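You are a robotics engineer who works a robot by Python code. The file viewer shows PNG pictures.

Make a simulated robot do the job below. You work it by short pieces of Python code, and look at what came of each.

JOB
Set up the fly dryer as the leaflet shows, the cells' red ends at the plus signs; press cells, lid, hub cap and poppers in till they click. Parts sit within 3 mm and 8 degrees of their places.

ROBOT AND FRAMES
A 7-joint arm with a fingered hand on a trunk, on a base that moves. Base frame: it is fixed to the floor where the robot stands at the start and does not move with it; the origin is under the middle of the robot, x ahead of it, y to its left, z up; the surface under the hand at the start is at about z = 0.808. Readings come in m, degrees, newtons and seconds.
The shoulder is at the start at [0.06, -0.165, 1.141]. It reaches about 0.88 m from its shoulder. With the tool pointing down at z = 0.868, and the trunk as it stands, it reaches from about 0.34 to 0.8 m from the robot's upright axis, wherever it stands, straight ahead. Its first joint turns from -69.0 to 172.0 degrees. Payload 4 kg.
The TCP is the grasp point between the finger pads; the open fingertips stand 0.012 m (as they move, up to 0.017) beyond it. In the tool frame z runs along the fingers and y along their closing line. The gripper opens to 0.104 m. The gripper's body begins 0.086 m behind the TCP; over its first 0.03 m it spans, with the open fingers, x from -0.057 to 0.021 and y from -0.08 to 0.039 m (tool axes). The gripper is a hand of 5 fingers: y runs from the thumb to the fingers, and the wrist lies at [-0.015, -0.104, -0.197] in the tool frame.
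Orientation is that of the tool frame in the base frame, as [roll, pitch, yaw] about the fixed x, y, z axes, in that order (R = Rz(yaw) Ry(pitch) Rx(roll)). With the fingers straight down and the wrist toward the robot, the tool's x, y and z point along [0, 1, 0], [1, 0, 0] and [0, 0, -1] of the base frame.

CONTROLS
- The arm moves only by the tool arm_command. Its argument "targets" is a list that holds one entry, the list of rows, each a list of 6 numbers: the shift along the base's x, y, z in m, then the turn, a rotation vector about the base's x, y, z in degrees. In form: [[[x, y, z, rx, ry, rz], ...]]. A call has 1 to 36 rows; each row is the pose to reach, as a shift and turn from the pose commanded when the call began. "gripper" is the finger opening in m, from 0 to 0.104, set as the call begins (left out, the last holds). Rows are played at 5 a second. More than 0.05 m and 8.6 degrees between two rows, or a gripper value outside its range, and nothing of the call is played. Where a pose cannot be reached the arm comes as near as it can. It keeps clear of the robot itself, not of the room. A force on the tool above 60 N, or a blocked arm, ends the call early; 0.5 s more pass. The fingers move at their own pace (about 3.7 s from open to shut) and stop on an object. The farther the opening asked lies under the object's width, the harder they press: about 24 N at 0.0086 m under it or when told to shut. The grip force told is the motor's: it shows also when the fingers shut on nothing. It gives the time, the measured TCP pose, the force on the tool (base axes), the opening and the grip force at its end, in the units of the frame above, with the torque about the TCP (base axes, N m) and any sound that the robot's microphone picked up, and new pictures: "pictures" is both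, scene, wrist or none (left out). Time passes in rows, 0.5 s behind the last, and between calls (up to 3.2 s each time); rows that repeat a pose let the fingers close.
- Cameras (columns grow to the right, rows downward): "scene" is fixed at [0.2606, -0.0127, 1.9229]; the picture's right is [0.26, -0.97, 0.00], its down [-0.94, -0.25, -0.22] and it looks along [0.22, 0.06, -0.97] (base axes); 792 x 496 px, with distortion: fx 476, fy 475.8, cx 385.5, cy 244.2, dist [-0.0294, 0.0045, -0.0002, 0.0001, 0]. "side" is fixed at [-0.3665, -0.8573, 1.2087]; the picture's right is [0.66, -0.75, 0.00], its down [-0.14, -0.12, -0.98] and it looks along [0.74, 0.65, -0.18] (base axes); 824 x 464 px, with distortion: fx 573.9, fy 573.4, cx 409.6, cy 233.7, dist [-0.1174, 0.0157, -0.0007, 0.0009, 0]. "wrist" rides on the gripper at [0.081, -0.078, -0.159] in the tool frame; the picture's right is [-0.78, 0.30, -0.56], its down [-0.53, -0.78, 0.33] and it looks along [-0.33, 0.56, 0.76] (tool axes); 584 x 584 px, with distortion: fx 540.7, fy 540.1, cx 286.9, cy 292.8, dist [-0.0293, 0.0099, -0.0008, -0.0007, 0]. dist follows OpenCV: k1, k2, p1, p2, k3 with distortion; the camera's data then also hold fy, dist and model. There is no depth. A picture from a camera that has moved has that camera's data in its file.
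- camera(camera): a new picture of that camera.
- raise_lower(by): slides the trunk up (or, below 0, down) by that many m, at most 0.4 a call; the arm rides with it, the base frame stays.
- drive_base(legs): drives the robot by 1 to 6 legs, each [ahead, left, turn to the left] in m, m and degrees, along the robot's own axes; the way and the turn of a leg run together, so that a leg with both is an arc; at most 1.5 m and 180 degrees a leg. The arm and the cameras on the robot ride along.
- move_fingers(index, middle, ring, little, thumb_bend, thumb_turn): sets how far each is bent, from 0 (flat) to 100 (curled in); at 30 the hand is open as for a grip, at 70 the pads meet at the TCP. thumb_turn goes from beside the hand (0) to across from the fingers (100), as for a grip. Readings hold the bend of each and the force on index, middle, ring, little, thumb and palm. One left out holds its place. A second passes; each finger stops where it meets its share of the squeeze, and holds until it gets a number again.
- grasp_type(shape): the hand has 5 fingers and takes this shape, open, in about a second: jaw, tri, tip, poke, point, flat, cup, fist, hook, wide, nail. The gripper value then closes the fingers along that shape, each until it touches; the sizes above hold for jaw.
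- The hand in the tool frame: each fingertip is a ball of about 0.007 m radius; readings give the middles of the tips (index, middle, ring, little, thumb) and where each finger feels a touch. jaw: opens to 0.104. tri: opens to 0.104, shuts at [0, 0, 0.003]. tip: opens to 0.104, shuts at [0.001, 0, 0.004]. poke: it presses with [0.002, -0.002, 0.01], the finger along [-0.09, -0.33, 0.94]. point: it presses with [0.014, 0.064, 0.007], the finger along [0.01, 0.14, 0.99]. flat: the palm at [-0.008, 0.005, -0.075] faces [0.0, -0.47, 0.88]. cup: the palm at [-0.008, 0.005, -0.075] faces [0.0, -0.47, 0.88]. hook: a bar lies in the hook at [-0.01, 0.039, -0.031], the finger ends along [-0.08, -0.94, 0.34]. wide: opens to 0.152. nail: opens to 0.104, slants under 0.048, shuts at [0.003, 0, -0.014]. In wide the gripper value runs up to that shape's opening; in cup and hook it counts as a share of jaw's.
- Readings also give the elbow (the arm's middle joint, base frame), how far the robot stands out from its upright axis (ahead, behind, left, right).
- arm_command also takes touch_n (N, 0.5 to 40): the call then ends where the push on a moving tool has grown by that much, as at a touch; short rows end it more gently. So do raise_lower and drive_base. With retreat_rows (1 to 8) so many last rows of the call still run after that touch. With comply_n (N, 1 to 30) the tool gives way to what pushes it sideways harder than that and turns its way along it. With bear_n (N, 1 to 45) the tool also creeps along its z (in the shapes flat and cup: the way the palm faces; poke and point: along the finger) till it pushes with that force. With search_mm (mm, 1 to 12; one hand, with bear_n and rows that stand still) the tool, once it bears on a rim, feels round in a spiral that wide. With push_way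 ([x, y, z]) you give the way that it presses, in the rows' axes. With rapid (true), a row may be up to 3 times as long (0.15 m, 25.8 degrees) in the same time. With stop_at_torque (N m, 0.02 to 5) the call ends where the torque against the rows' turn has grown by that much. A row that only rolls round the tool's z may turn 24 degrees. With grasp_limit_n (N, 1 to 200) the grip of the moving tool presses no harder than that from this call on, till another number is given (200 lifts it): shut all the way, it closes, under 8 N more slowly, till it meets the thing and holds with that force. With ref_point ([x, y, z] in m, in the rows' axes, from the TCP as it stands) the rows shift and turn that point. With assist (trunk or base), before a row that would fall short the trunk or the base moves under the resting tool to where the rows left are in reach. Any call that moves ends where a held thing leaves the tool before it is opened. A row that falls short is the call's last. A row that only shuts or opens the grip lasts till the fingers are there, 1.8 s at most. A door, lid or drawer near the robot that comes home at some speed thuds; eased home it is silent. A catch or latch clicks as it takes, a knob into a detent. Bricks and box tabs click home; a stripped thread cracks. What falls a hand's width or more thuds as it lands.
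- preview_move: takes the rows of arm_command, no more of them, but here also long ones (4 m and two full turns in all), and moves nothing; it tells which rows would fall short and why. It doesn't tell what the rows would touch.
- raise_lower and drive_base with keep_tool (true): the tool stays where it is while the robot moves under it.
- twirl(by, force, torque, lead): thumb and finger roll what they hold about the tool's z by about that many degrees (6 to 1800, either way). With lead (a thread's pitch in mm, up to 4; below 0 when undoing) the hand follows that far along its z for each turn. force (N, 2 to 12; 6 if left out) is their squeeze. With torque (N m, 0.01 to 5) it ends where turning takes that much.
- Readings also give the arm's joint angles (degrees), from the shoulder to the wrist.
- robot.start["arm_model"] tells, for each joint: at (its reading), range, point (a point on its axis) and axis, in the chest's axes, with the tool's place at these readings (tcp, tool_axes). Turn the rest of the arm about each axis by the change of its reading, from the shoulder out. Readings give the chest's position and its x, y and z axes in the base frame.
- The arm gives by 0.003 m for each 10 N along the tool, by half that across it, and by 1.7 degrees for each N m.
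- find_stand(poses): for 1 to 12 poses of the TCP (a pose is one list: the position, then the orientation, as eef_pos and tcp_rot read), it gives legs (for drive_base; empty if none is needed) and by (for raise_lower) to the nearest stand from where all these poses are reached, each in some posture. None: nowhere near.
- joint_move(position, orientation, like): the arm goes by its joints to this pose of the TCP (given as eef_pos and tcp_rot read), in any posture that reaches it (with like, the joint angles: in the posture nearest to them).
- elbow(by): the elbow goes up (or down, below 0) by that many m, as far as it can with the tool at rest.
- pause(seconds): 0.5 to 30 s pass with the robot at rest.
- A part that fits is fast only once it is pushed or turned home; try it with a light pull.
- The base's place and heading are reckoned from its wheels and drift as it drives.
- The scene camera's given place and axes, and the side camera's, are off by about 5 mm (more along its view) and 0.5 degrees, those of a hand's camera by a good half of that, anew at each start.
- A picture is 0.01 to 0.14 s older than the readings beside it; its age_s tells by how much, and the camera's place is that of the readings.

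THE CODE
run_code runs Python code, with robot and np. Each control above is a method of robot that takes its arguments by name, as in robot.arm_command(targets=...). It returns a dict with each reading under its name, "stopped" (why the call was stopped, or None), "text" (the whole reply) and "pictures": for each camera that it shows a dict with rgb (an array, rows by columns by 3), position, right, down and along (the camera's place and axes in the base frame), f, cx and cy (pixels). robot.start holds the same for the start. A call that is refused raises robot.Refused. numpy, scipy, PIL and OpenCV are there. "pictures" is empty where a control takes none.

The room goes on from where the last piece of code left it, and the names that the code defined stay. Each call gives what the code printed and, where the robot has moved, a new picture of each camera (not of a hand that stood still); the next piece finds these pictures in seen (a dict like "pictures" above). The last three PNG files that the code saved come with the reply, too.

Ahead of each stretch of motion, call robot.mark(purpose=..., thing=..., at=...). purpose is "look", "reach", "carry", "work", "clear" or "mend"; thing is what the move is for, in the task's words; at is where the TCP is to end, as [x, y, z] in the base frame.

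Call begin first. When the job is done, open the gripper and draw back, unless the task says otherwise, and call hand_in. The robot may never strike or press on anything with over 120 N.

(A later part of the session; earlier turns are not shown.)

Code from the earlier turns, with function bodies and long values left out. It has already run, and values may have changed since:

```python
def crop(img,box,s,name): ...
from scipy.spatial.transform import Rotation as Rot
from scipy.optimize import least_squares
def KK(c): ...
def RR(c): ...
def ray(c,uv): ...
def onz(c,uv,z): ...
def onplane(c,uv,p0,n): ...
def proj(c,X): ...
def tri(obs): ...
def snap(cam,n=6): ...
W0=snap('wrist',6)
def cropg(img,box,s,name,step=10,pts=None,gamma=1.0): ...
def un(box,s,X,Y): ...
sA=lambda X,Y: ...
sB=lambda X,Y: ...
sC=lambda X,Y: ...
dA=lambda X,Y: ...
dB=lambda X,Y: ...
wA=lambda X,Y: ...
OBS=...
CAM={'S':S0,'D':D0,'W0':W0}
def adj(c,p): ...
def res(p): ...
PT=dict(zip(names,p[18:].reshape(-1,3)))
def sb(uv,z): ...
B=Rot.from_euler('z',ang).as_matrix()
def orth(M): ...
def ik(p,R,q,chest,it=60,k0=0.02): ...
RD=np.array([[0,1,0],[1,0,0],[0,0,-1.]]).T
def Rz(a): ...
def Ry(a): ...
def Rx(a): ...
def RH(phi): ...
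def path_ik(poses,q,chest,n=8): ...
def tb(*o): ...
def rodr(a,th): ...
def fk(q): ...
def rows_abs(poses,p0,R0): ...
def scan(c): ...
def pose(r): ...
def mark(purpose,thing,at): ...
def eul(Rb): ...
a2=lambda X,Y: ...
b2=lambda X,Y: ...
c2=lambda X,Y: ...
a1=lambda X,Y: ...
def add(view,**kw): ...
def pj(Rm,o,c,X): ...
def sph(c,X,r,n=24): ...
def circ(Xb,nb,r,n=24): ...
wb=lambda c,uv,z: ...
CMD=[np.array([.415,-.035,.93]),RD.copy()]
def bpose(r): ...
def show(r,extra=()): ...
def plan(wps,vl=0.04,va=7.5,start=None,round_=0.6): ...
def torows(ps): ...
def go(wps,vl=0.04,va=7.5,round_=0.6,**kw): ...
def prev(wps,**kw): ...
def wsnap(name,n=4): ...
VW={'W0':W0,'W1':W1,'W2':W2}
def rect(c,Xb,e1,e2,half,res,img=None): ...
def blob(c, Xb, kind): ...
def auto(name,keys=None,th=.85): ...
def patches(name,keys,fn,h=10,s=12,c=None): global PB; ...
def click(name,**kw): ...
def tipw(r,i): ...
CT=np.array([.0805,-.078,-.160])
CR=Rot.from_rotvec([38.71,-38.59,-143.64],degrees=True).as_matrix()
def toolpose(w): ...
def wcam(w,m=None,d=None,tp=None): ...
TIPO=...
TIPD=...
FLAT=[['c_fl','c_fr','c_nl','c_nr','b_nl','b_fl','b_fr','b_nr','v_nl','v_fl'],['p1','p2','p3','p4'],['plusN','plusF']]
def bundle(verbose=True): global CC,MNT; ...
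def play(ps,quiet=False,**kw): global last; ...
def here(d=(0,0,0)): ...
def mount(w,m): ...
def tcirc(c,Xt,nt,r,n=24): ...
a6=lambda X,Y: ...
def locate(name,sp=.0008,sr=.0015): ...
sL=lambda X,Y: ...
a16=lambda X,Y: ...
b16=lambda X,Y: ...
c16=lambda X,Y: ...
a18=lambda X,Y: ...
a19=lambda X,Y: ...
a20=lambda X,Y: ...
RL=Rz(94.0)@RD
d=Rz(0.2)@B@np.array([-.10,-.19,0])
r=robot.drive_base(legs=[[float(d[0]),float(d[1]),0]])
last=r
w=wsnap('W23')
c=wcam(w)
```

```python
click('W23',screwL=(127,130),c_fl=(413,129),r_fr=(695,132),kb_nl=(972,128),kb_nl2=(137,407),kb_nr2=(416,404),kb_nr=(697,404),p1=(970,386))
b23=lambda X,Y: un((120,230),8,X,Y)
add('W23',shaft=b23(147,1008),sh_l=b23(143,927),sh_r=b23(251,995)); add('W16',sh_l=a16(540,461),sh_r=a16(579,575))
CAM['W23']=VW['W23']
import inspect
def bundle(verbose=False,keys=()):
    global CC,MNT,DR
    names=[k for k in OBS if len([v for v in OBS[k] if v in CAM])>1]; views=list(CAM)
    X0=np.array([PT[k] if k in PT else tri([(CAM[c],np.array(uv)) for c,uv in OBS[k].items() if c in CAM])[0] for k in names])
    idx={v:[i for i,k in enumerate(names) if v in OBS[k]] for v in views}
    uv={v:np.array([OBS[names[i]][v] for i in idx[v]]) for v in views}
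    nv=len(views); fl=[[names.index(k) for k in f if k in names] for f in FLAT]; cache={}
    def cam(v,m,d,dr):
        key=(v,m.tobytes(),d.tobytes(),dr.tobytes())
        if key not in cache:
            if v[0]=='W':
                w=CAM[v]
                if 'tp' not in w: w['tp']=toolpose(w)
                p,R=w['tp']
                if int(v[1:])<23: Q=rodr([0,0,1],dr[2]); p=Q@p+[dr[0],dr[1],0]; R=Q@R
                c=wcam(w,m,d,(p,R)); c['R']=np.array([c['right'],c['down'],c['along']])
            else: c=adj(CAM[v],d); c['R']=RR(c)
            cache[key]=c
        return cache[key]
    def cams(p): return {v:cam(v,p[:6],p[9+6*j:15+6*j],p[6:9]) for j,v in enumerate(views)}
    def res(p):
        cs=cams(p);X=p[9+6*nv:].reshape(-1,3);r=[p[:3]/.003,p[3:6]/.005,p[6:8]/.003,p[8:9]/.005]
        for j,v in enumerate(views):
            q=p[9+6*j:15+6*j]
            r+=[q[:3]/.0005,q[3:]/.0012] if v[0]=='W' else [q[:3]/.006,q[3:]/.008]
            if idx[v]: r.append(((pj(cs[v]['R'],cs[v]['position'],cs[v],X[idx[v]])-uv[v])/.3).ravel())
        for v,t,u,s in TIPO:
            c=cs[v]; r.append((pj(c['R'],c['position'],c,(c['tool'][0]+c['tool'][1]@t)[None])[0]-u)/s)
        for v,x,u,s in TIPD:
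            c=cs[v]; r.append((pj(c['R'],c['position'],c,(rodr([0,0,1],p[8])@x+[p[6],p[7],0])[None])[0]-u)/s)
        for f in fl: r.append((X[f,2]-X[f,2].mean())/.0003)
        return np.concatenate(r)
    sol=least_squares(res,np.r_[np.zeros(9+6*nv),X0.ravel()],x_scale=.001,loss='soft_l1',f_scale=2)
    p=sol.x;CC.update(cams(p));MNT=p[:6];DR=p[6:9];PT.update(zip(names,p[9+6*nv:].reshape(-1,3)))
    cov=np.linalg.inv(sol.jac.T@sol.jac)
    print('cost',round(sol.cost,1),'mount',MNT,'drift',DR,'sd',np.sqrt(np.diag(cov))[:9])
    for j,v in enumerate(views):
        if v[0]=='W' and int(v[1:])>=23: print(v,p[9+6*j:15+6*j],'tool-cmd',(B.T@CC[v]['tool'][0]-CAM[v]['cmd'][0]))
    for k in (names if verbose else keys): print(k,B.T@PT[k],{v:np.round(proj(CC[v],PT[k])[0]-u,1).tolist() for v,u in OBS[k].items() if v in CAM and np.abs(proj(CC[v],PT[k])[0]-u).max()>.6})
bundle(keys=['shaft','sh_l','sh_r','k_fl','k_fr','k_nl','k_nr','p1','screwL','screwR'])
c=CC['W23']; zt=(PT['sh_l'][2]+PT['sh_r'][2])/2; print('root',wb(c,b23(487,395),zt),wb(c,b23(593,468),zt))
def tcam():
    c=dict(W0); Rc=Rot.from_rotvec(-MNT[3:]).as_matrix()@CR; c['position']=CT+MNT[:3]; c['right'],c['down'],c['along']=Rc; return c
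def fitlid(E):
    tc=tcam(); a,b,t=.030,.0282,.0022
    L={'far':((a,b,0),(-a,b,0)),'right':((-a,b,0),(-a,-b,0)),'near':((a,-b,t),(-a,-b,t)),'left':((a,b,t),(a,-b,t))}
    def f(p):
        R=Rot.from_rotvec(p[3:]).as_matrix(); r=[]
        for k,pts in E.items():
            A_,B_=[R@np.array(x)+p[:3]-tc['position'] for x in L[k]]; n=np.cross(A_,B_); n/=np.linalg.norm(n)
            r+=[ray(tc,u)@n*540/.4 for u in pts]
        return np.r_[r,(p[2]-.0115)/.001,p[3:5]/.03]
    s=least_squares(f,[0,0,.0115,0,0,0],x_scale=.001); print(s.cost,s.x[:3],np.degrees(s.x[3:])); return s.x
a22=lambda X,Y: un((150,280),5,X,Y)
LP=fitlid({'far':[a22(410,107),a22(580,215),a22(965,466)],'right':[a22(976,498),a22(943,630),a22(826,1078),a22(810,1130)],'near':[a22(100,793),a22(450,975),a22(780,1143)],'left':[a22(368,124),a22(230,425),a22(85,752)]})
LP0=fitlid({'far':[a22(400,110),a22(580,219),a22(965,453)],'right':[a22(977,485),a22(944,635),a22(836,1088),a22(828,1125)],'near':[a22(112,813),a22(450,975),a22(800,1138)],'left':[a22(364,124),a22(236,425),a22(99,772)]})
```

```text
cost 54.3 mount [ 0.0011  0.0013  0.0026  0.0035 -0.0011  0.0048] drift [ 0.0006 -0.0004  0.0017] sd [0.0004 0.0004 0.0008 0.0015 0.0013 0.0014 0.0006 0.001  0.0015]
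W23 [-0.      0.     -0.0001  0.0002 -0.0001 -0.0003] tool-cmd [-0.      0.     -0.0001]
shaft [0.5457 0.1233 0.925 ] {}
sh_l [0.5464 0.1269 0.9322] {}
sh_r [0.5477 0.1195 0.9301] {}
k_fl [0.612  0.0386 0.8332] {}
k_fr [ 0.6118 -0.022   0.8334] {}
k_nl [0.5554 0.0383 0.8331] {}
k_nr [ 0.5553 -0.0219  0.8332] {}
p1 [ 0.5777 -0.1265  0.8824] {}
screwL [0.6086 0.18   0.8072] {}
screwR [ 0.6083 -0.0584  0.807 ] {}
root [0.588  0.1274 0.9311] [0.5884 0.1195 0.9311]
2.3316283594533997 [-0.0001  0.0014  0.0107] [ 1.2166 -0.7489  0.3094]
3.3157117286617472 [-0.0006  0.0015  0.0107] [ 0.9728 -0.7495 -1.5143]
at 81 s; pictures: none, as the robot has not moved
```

```python
for k in('sh_l','sh_r'): OBS.pop(k)
RLP=Rz(.4)@RD
r=go([((.57,.02,.94),RLP),((.5822,.0084,.885),RLP),((.5822,.0084,.859),RLP,.012)],vl=.03)
w=wsnap('W24')
patches('W24',['k_nl','kb_nl','kb_nl2','kb_nr2','kb_nr','k_fl','k_nr2','k_nr'],'a.png')
cropg(w['rgb'],(120,280,380,550),4.5,'c.png',step=20,gamma=.5)
cropg(w['rgb'],(150,280,380,520),5,'b.png',step=20,gamma=.5)
```

```text
t 82.9 p [0.5809 0.0077 0.8586] dp [-0.0013 -0.0007 -0.0004] dR [ 0.2  0.1 -0.2] F [ 0.1  0.2 -1.1] T [-0.    0.01 -0.01] gap 0.0077 gf 19.7 stopped None
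  q [50.1, 48.8, -80.9, 98.0, 22.7, -59.5, 77.6] elbow [ 0.3155 -0.2631  1.1581] tips [0.0093, 0.0108, 0.0044] [-0.009, 0.0119, 0.0029] [-0.0004, -0.0104, 0.0021] ff [10.6, 8.2, 0.0, 0.0, 19.6, 0.0] bend [67.0, 67.0, 100.0, 100.0, 68.0, 100.0]
  > touch: [[0.0087, 0.0073, 0.0041], [-0.0086, 0.0072, 0.003], -, -, [0.0003, -0.0044, 0.0034]]
  > joints allow a turn about the tool's z of: [140.0, -40.0]
at 83 s; pictures: scene, wrist, side, a.png, c.png, b.png
```

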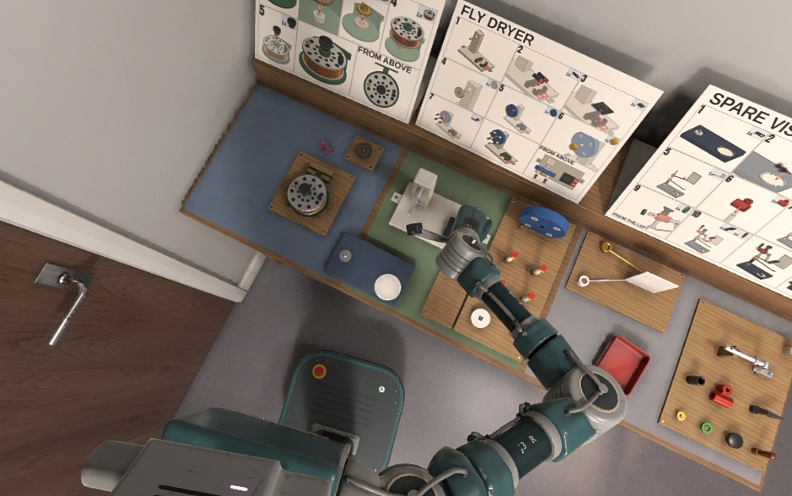

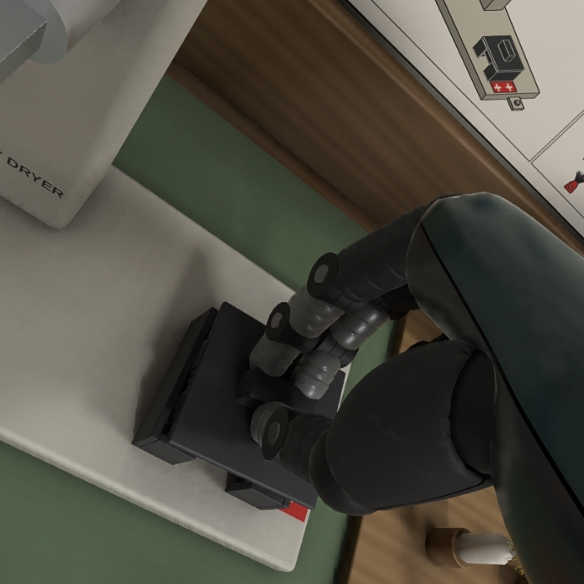

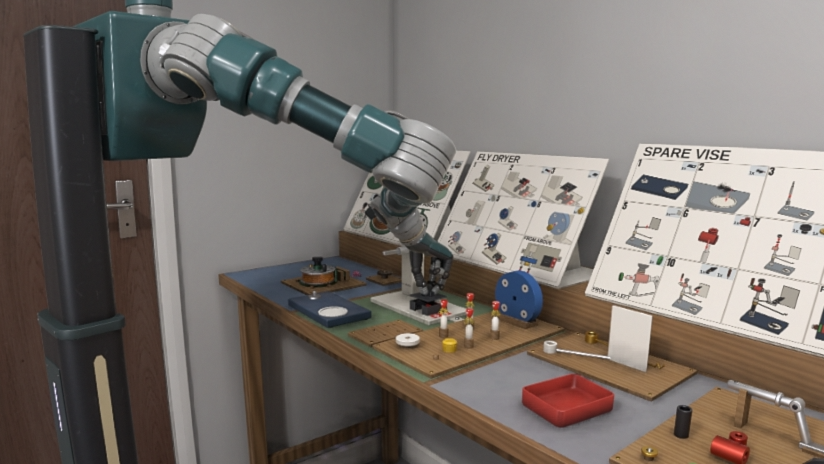

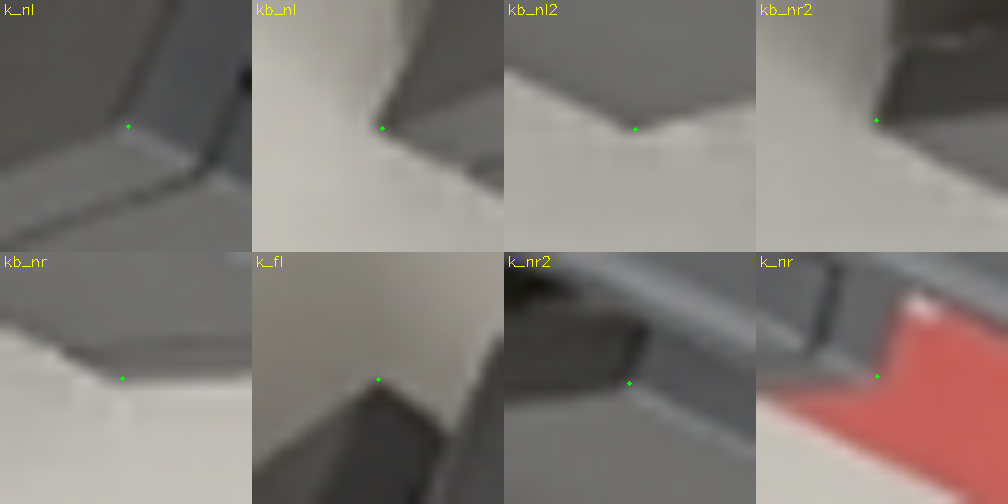

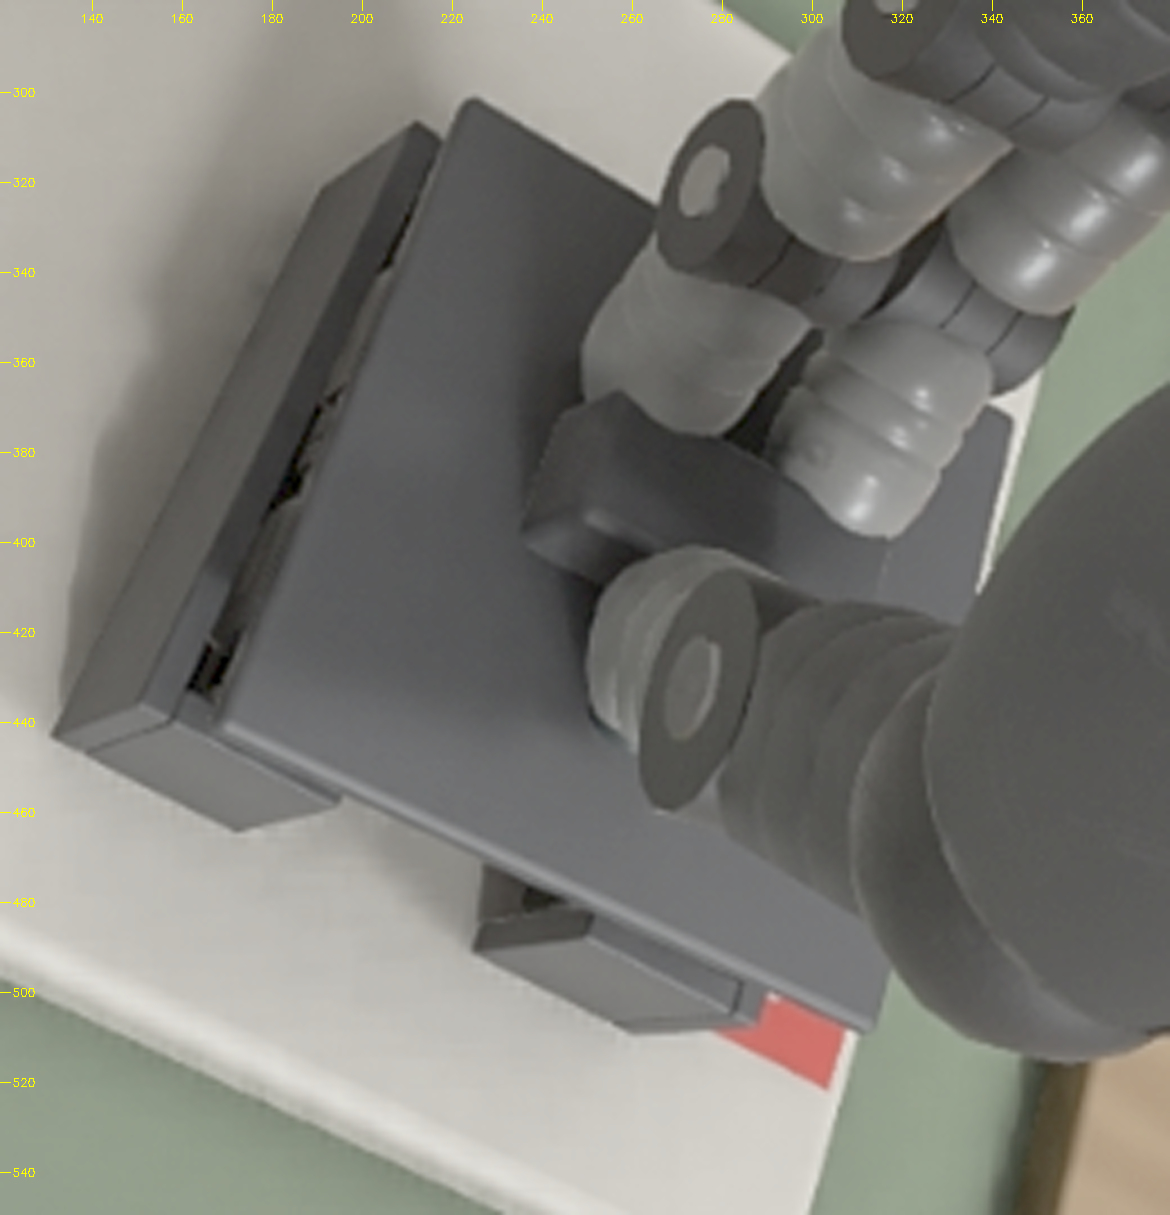

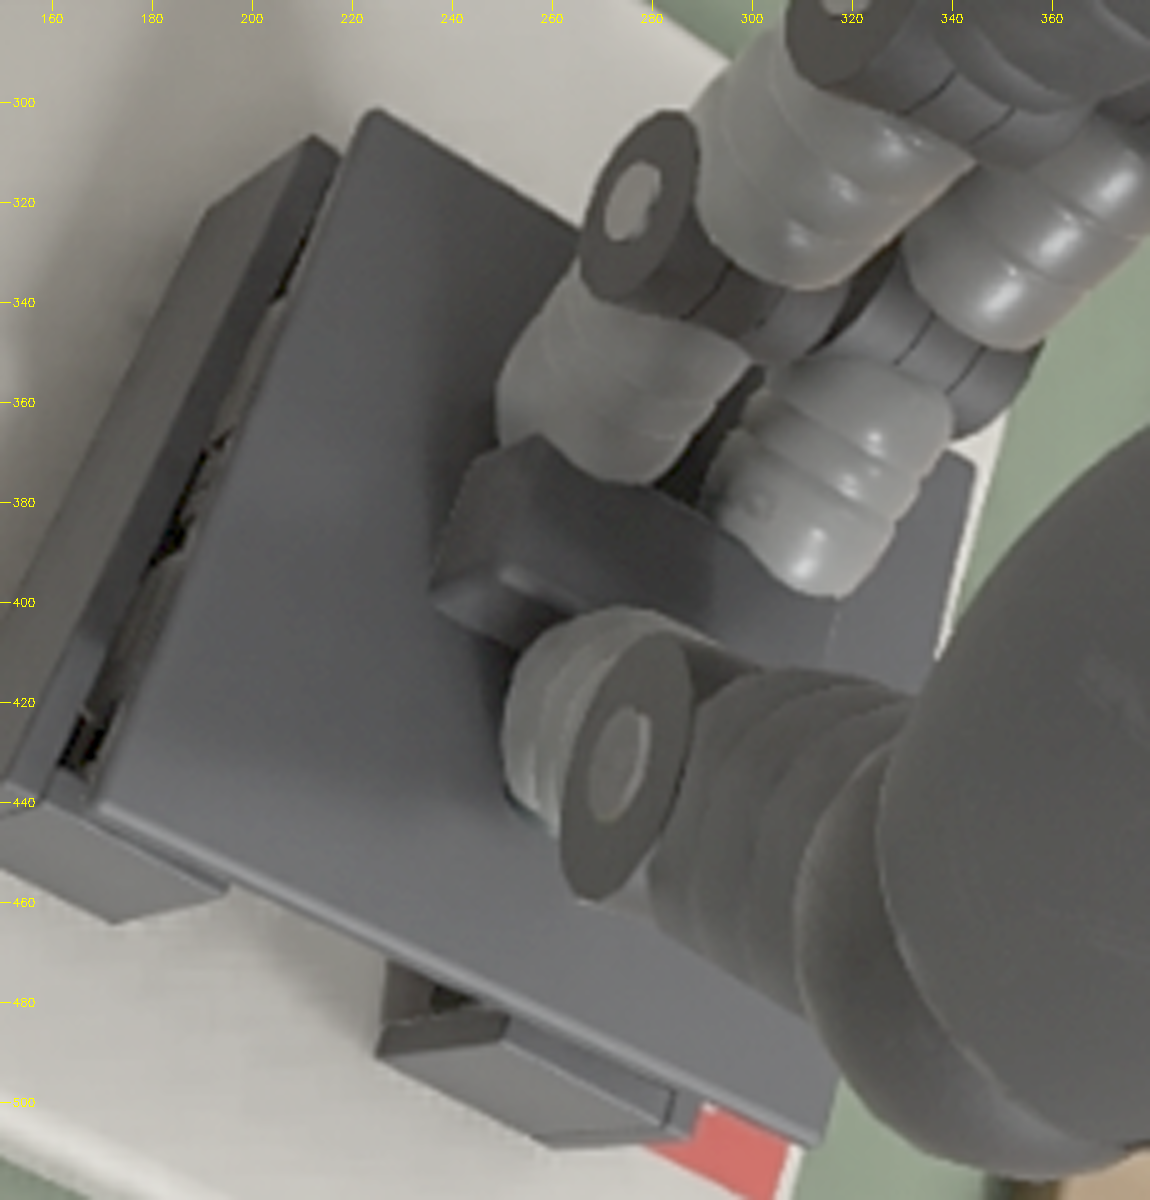

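```python
click('W24',k_nl=(122,123),kb_nl=(374,129),kb_nl2=(635,133),kb_nr2=(871,126),kb_nr=(120,385),k_fl=(378,379),k_nr2=(629,386),k_nr=(876,383))
c=locate('W24'); CAM['W24']=VW['W24']
LP=fitlid({'far':[a22(400,119),a22(575,229),a22(962,457)],'right':[a22(973,485),a22(937,648),a22(835,1088),a22(826,1128)],'near':[a22(240,884),a22(450,980),a22(800,1141)],'left':[a22(358,130),a22(230,430),a22(100,780)]})
p,R=c['tool']; lc=B.T@(p+R@LP[:3]); ax=B.T@R@Rot.from_rotvec(LP[3:]).as_matrix()[:,1]; yaw=np.degrees(np.arctan2(ax[1],ax[0]))
hc=B.T@np.mean([PT[k] for k in('k_fl','k_fr','k_nl','k_nr')],0); print(lc,yaw,hc)
d=hc-lc; d[2]=0; assert np.linalg.norm(d)<.003 and abs(yaw)<4
RLP=Rz(.1-yaw)@CMD[1]; t=CMD[0]+d
r=go([((t[0],t[1],.853),RLP,.003),((t[0],t[1],.843),RLP,.0015)],round_=0.3,touch_n=4)
w=wsnap('W25')
cropg(w['rgb'],(120,280,380,550),4.5,'c.png',step=20,gamma=.5)
```

```text
W24 8 cost 3.0 d [ 0.0002 -0.0002 -0.0004 -0.0001 -0.0005  0.0013] tool [0.581  0.008  0.8583] tool-cmd [-0.0012 -0.0004 -0.0007] [ 0.18  0.1  -0.05]
9.474599023165878 [-0.0007  0.0012  0.0112] [ 1.1595 -0.7483 -1.9042]
[0.5822 0.0074 0.8471] 2.2490428730545444 [0.5836 0.0083 0.8333]
t 85.2 p [0.5835 0.0105 0.849 ] dp [-0.0001  0.0012  0.006 ] dR [ 0.1 -0.   0.2] F [ 0.2 -0.4  1.6] T [ 0.    0.03 -0.03] gap 0.0077 gf 20.3 stopped stopped in row 9: the force on the tool changed by as much as was asked; the commanded pose now lies on the row's line, as far along as the tool got
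  q [49.1, 47.4, -80.5, 96.2, 21.5, -60.0, 79.1] elbow [ 0.3153 -0.2563  1.1551] tips [0.0093, 0.0108, 0.0044] [-0.009, 0.0119, 0.0029] [-0.0004, -0.0104, 0.0021] ff [11.4, 7.8, 0.0, 0.1, 20.2, 0.0] bend [67.0, 67.0, 100.0, 100.0, 68.0, 100.0]
  > touch: [[0.0088, 0.0067, 0.0039], [-0.0092, 0.0075, 0.0032], -, -, [-0.0002, -0.0041, 0.0031]]
  > joints allow a turn about the tool's z of: [150.0, -40.0]
  > stopped in row 9: the force on the tool changed by as much as was asked; the commanded pose now lies on the row's line, as far along as the tool got
  (cmd on line) [0.5836 0.0093 0.849 ]
at 85 s; pictures: scene, wrist, side, c.png
```

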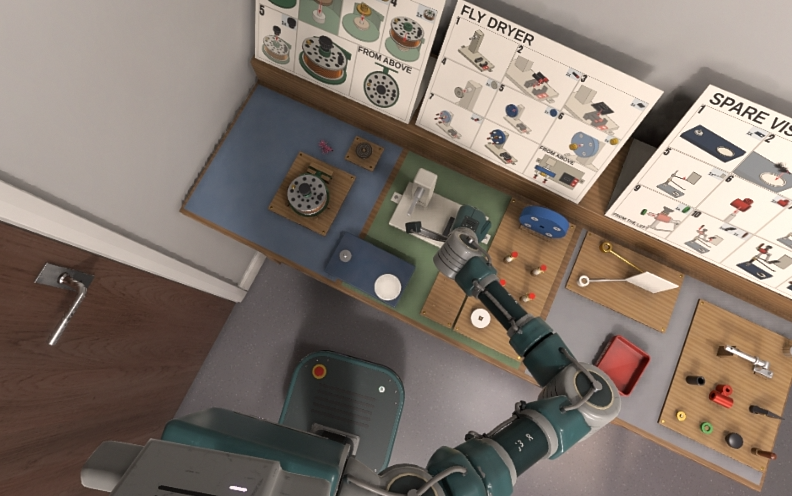

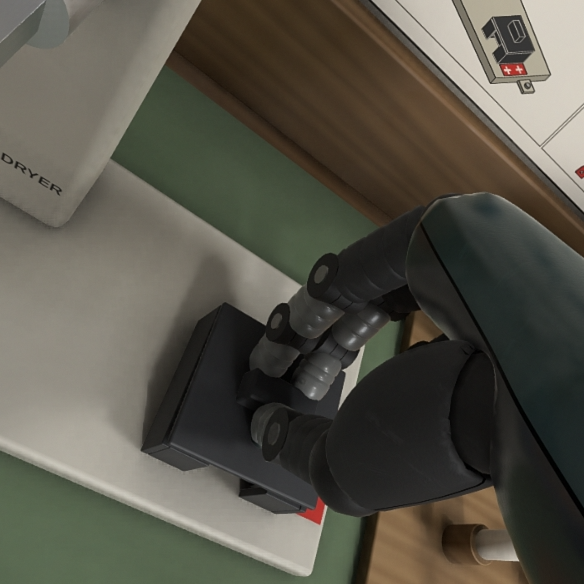

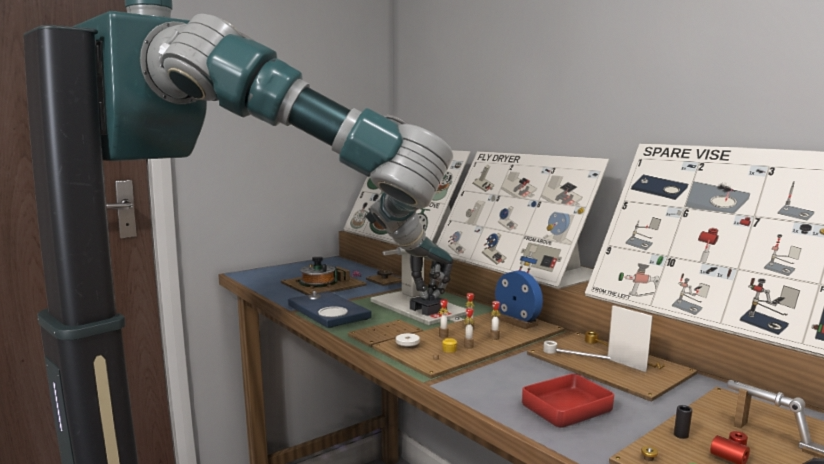

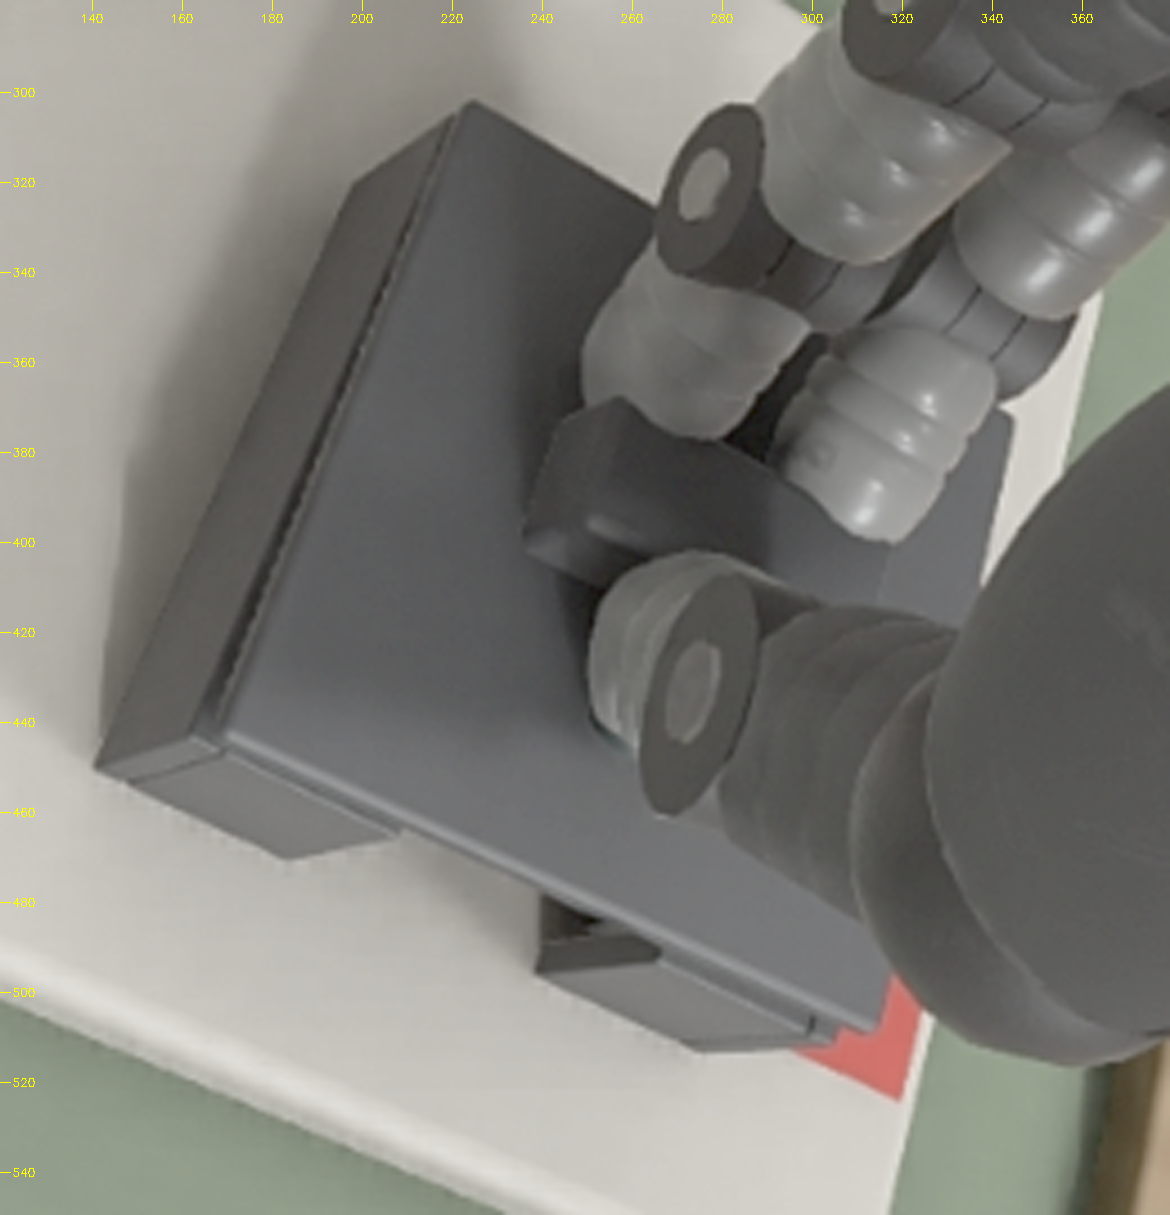

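```python
mark('work','lid',(.5836,.009,.846))
r=play([here((0,0,-.001*i)) for i in range(1,9)],touch_n=18)
w=wsnap('W26')
cropg(w['rgb'],(120,280,380,550),4.5,'c.png',step=20,gamma=.5)
```

```text
t 87.0 p [0.583  0.0096 0.8468] dp [-0.0007  0.0003  0.0058] dR [0.2 0.1 0.2] F [-5.5 -2.2 13.1] T [ 0.    0.16 -0.02] gap 0.0084 gf 19.8 stopped None
  q [49.0, 46.9, -80.3, 95.1, 21.7, -59.5, 78.7] elbow [ 0.3194 -0.2521  1.1532] tips [0.0078, 0.0098, 0.0032] [-0.009, 0.0116, 0.0034] [0.0004, -0.0114, 0.0017] ff [11.1, 6.7, 0.0, 0.0, 33.4, 0.0] bend [68.0, 68.0, 100.0, 100.0, 67.0, 100.0]
  > touch: [[0.008, 0.0064, 0.0037], [-0.0092, 0.0064, 0.003], -, -, [0.0007, -0.0095, 0.0053]]
  > joints allow a turn about the tool's z of: [150.0, -40.0]
  > heard: snap
at 87 s; pictures: scene, wrist, side, c.png
```

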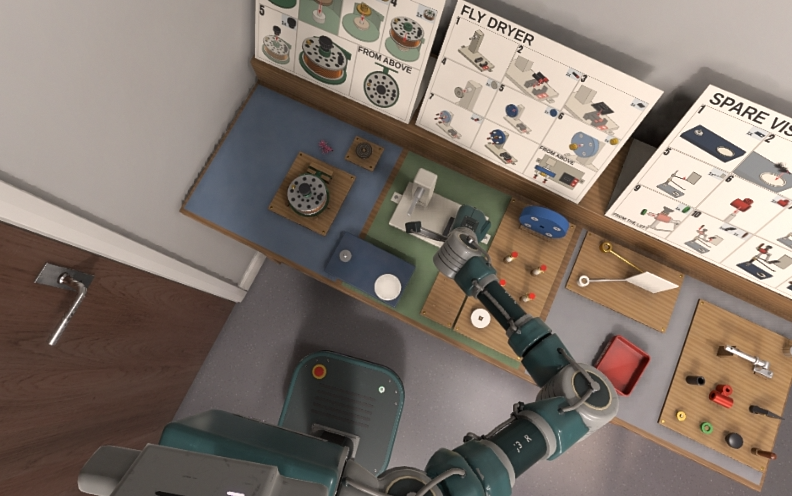

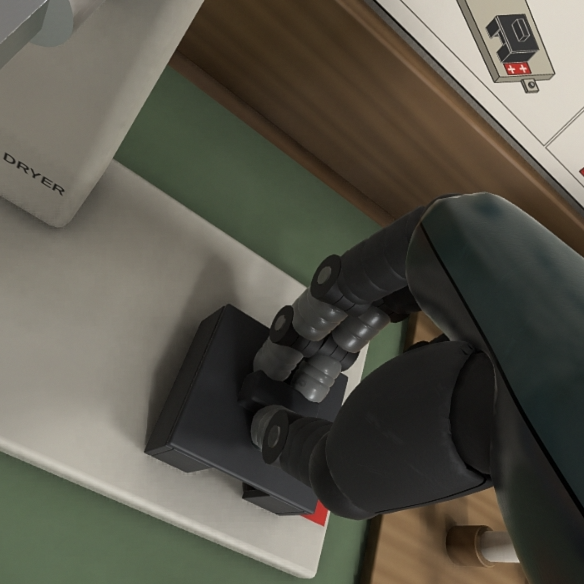

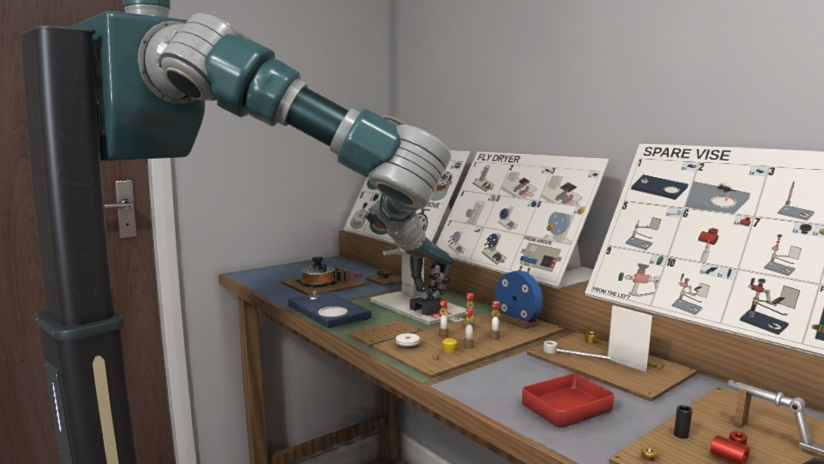

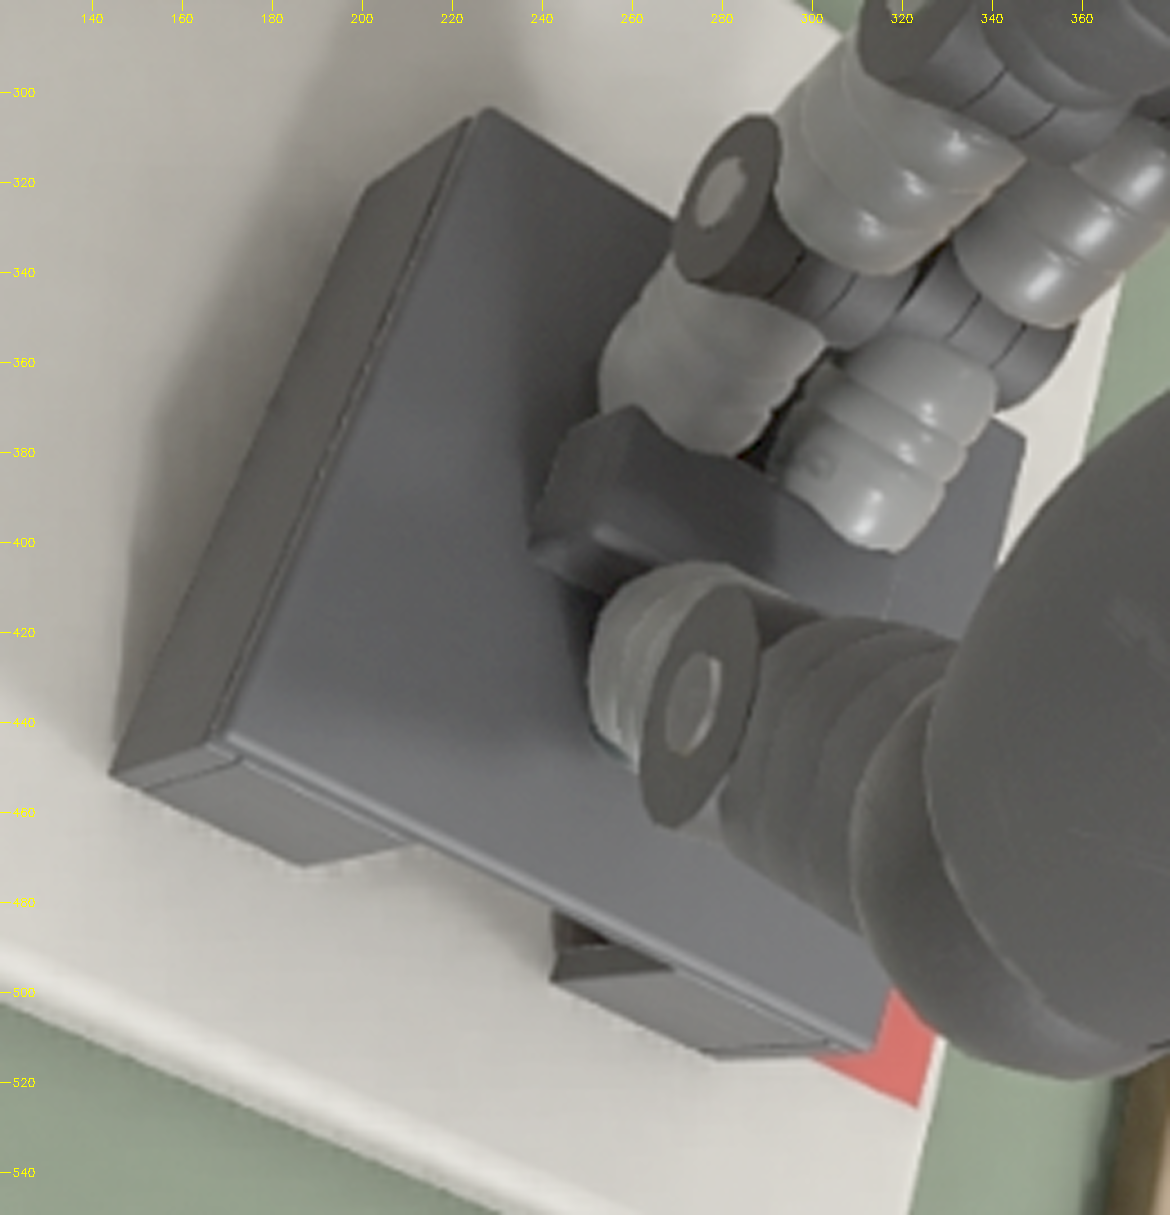

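```python
r=play([here((0,-.0002,z)) for z in(.003,.0055,.0072,.0072,.0072)])
b9=lambda X,Y: un((15,140),8,X,Y)
c=CC['W9']; zt=PT['spc'][2]
Hc=np.array([wb(c,b9(*x),zt) for x in[(572,348),(770,483),(661,640),(455,503)]]); print(Hc,Hc.mean(0),B.T@PT['spc'])
for i in range(4):
    d=Hc[(i+1)%4]-Hc[i]; print(np.linalg.norm(d),np.degrees(np.arctan2(d[1],d[0])))
sc=Hc.mean(0)
for n,f in(('W9','a.png'),('W12','b.png')):
    c=CC[n]; pts=np.vstack([proj(c,circ(sc+[0,0,dz],(0,0,1),.0225,40)) for dz in(0,-.008)]+[proj(c,Hc@B.T)])
    u,v=proj(c,B@sc)[0].astype(int); cropg(c['rgb'],(max(u-85,0),v-75,u+85,v+90),6,f,pts=pts,gamma=.8)
```

```text
t 88.1 p [0.5827 0.0091 0.847 ] dp [-0.001   0.     -0.0012] dR [0.1 0.1 0.2] F [-0.2  0.5  0.6] T [0.01 0.   0.  ] gap 0.0083 gf 19.4 stopped None
  q [48.8, 47.3, -80.2, 96.0, 21.4, -60.0, 78.9] elbow [ 0.3167 -0.2574  1.1504] tips [0.0083, 0.0095, 0.0041] [-0.009, 0.0116, 0.0034] [0.0004, -0.0095, 0.0012] ff [10.6, 7.2, 0.1, 0.0, 18.9, 0.0] bend [68.0, 68.0, 100.0, 100.0, 67.0, 100.0]
  > mean force: [-0.68, 0.07, 0.1]
  > touch: [[0.0082, 0.0058, 0.0038], [-0.0091, 0.0067, 0.003], -, -, [0.0, -0.0055, 0.0029]]
  > joints allow a turn about the tool's z of: [150.0, -40.0]
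[[ 0.4173 -0.1271  0.8247]
 [ 0.4175 -0.1164  0.8247]
 [ 0.4283 -0.1164  0.8247]
 [ 0.4281 -0.1271  0.8247]] [ 0.4228 -0.1217  0.8247] [ 0.4236 -0.1217  0.8247]
0.010728864230833126 89.04091780289865
0.010798757930294627 -0.019809800587673183
0.010748613551011386 -91.0429387257687
0.010782722710352678 179.8766944121347
at 88 s; pictures: scene, wrist, side, a.png, b.png
```

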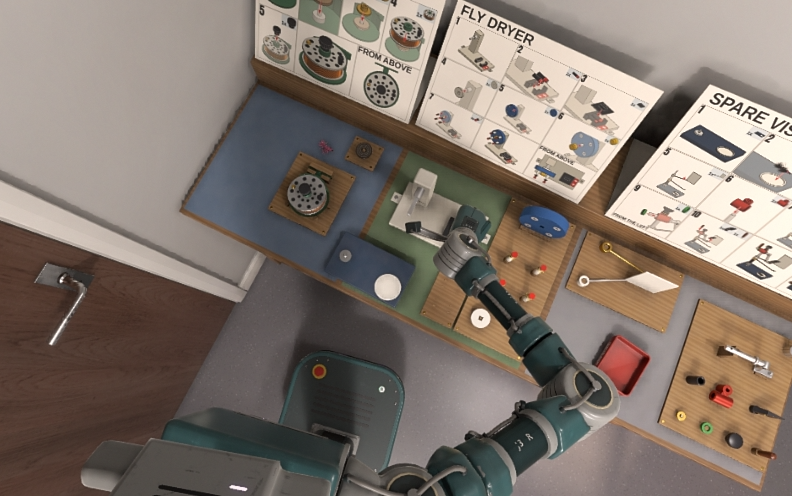

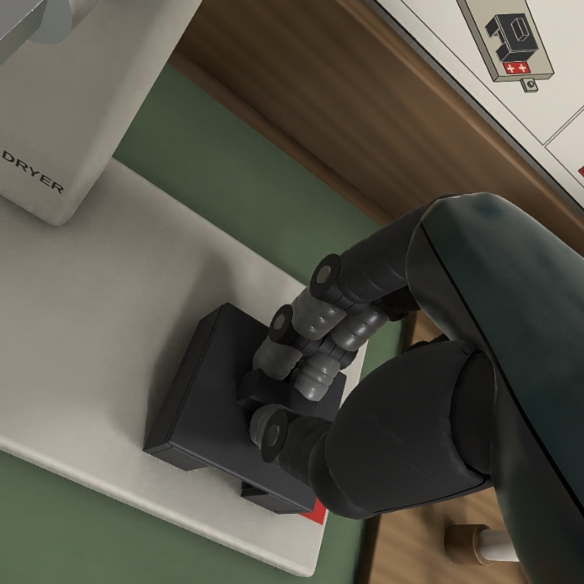

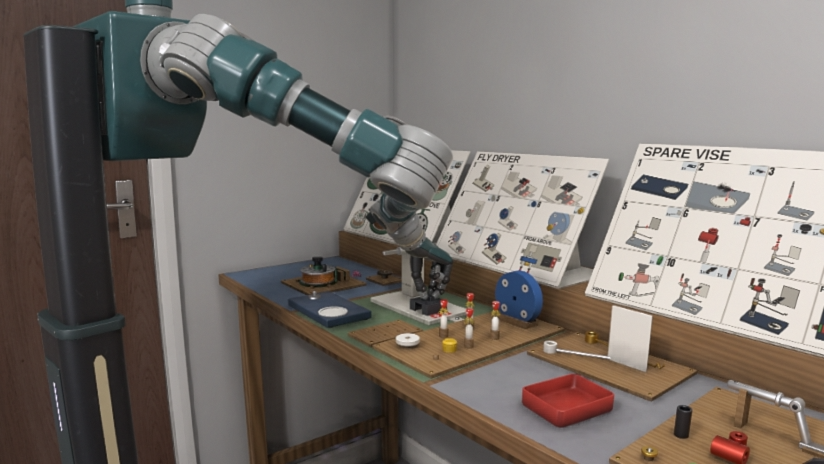

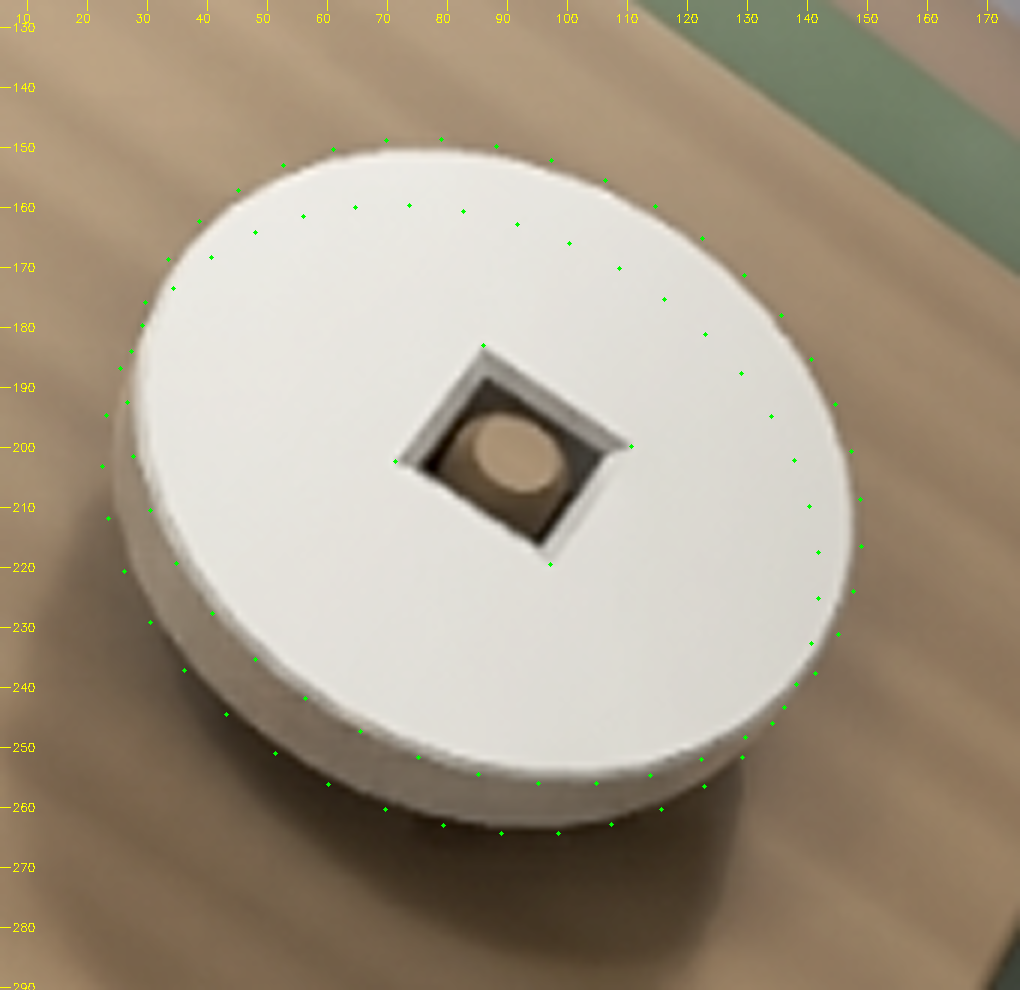

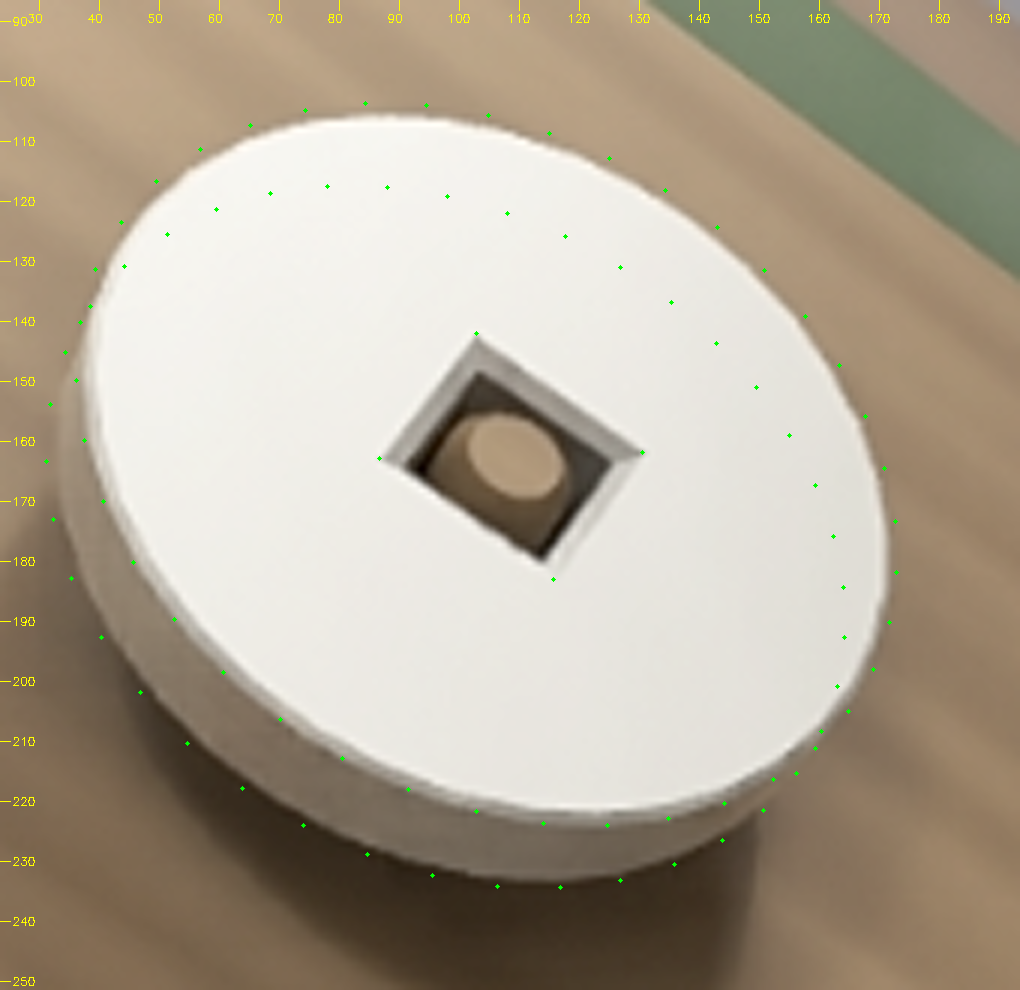

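```python
r=play([here((0,0,.0017))]*3)
RS=Rz(30)@RD
if r['mean force'][2]<-1.5:
    mark('clear','lid',(.583,.009,.89))
    r=play([here((0,0,-.001))],gripper=.03)
    mark('reach','spacer disc',(sc[0],sc[1],.823))
    r=go([((.58,.005,.89),CMD[1],.02),((.49,-.04,.92),Rz(15)@RD),((sc[0],sc[1],.90),RS),((sc[0],sc[1],.848),RS,.015)],vl=.03,gripper=.06)
    w=wsnap('W27'); auto('W27'); c=wcam(w)
    cropg(c['rgb'],(130,290,380,540),4.5,'a.png',step=20,gamma=.7,pts=np.vstack([proj(c,circ(sc,(0,0,1),.022,40)),proj(c,Hc@B.T)]))
```

```text
t 88.8 p [0.5827 0.009  0.8472] dp [-0.001  -0.0001 -0.0027] dR [0.1 0.1 0.2] F [-1.2  1.1 -3.3] T [-0.03 -0.01  0.04] gap 0.008 gf 20.1 stopped None
  q [48.9, 47.3, -80.2, 96.0, 21.5, -60.0, 78.9] elbow [ 0.3167 -0.2574  1.1504] tips [0.0083, 0.0095, 0.0041] [-0.009, 0.0116, 0.0034] [0.0004, -0.0102, 0.0023] ff [10.0, 6.7, 0.1, 0.0, 18.2, 0.1] bend [68.0, 67.0, 100.0, 100.0, 67.0, 100.0]
  > mean force: [-1.37, 0.59, -2.6]
  > touch: [[0.0077, 0.0056, 0.004], [-0.0092, 0.0067, 0.0036], -, -, [-0.0002, -0.0054, 0.0015]]
  > joints allow a turn about the tool's z of: [150.0, -40.0]
t 89.5 p [0.5837 0.01   0.8483] dp [ 0.0001  0.0009 -0.0006] dR [0.1 0.1 0.2] F [-0.6 -0.2 -0.7] T [-0.01 -0.02 -0.04] gap 0.0114 gf 0.0 stopped None
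  q [48.9, 47.3, -80.1, 96.0, 21.5, -60.1, 78.8] elbow [ 0.3162 -0.2583  1.1527] tips [0.0089, 0.0113, 0.0041] [-0.0087, 0.0131, 0.0039] [0.0003, -0.014, 0.0034] ff [0.0, 0.0, 0.0, 0.0, 0.6, 0.0] bend [66.0, 66.0, 100.0, 100.0, 66.0, 100.0]
  > touch: [-, -, -, -, [-0.0002, -0.006, 0.0033]]
  > joints allow a turn about the tool's z of: [150.0, -40.0]
t 93.2 p [ 0.4216 -0.1212  0.8468] dp [-0.0012  0.0005 -0.0012] dR [ 0.1 -0.2 -0.2] F [-0.3  0.3  0.7] T [-0.02 -0.04  0.01] gap 0.0585 gf 0.1 stopped None
  q [36.0, 81.2, -86.1, 116.3, 10.6, -23.9, 64.7] elbow [ 0.1933 -0.3781  1.2551] tips [0.0084, 0.037, 0.0038] [-0.0081, 0.0372, 0.0048] [0.0002, -0.0374, 0.0029] ff [0.1, 0.0, 0.1, 0.0, 0.0, 0.1] bend [47.0, 47.0, 95.0, 96.0, 49.0, 100.0]
  > joints allow a turn about the tool's z of: [140.0, -10.0]
W27 h_ll [525.  218.3] 0.57 (0, -2) old 0
W27 h_lr [571.1 292.4] 0.33 (50, -3) old 0
W27 plusN [336.4 143.3] 0.99 (-1, 2) old 0
W27 plusF [360.2 134.1] 0.99 (-1, 2) old 0
W27 c_fl [205.6 123.5] 0.91 (-3, -1) old 0
W27 c_fr [274.5 233.6] 0.88 (-3, -1) old 0
W27 c_nr [ 64.9 340.6] 0.94 (-5, 1) old 0
W27 b_nl [ 96.3 390.7] 0.95 (-5, 1) old 0
W27 b_fl [483.3 157.8] 0.89 (2, 2) old 0
W27 v_nl [569.4 491.1] 0.48 (48, -50) old 0
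at 93 s; pictures: scene, wrist, side, a.png
```

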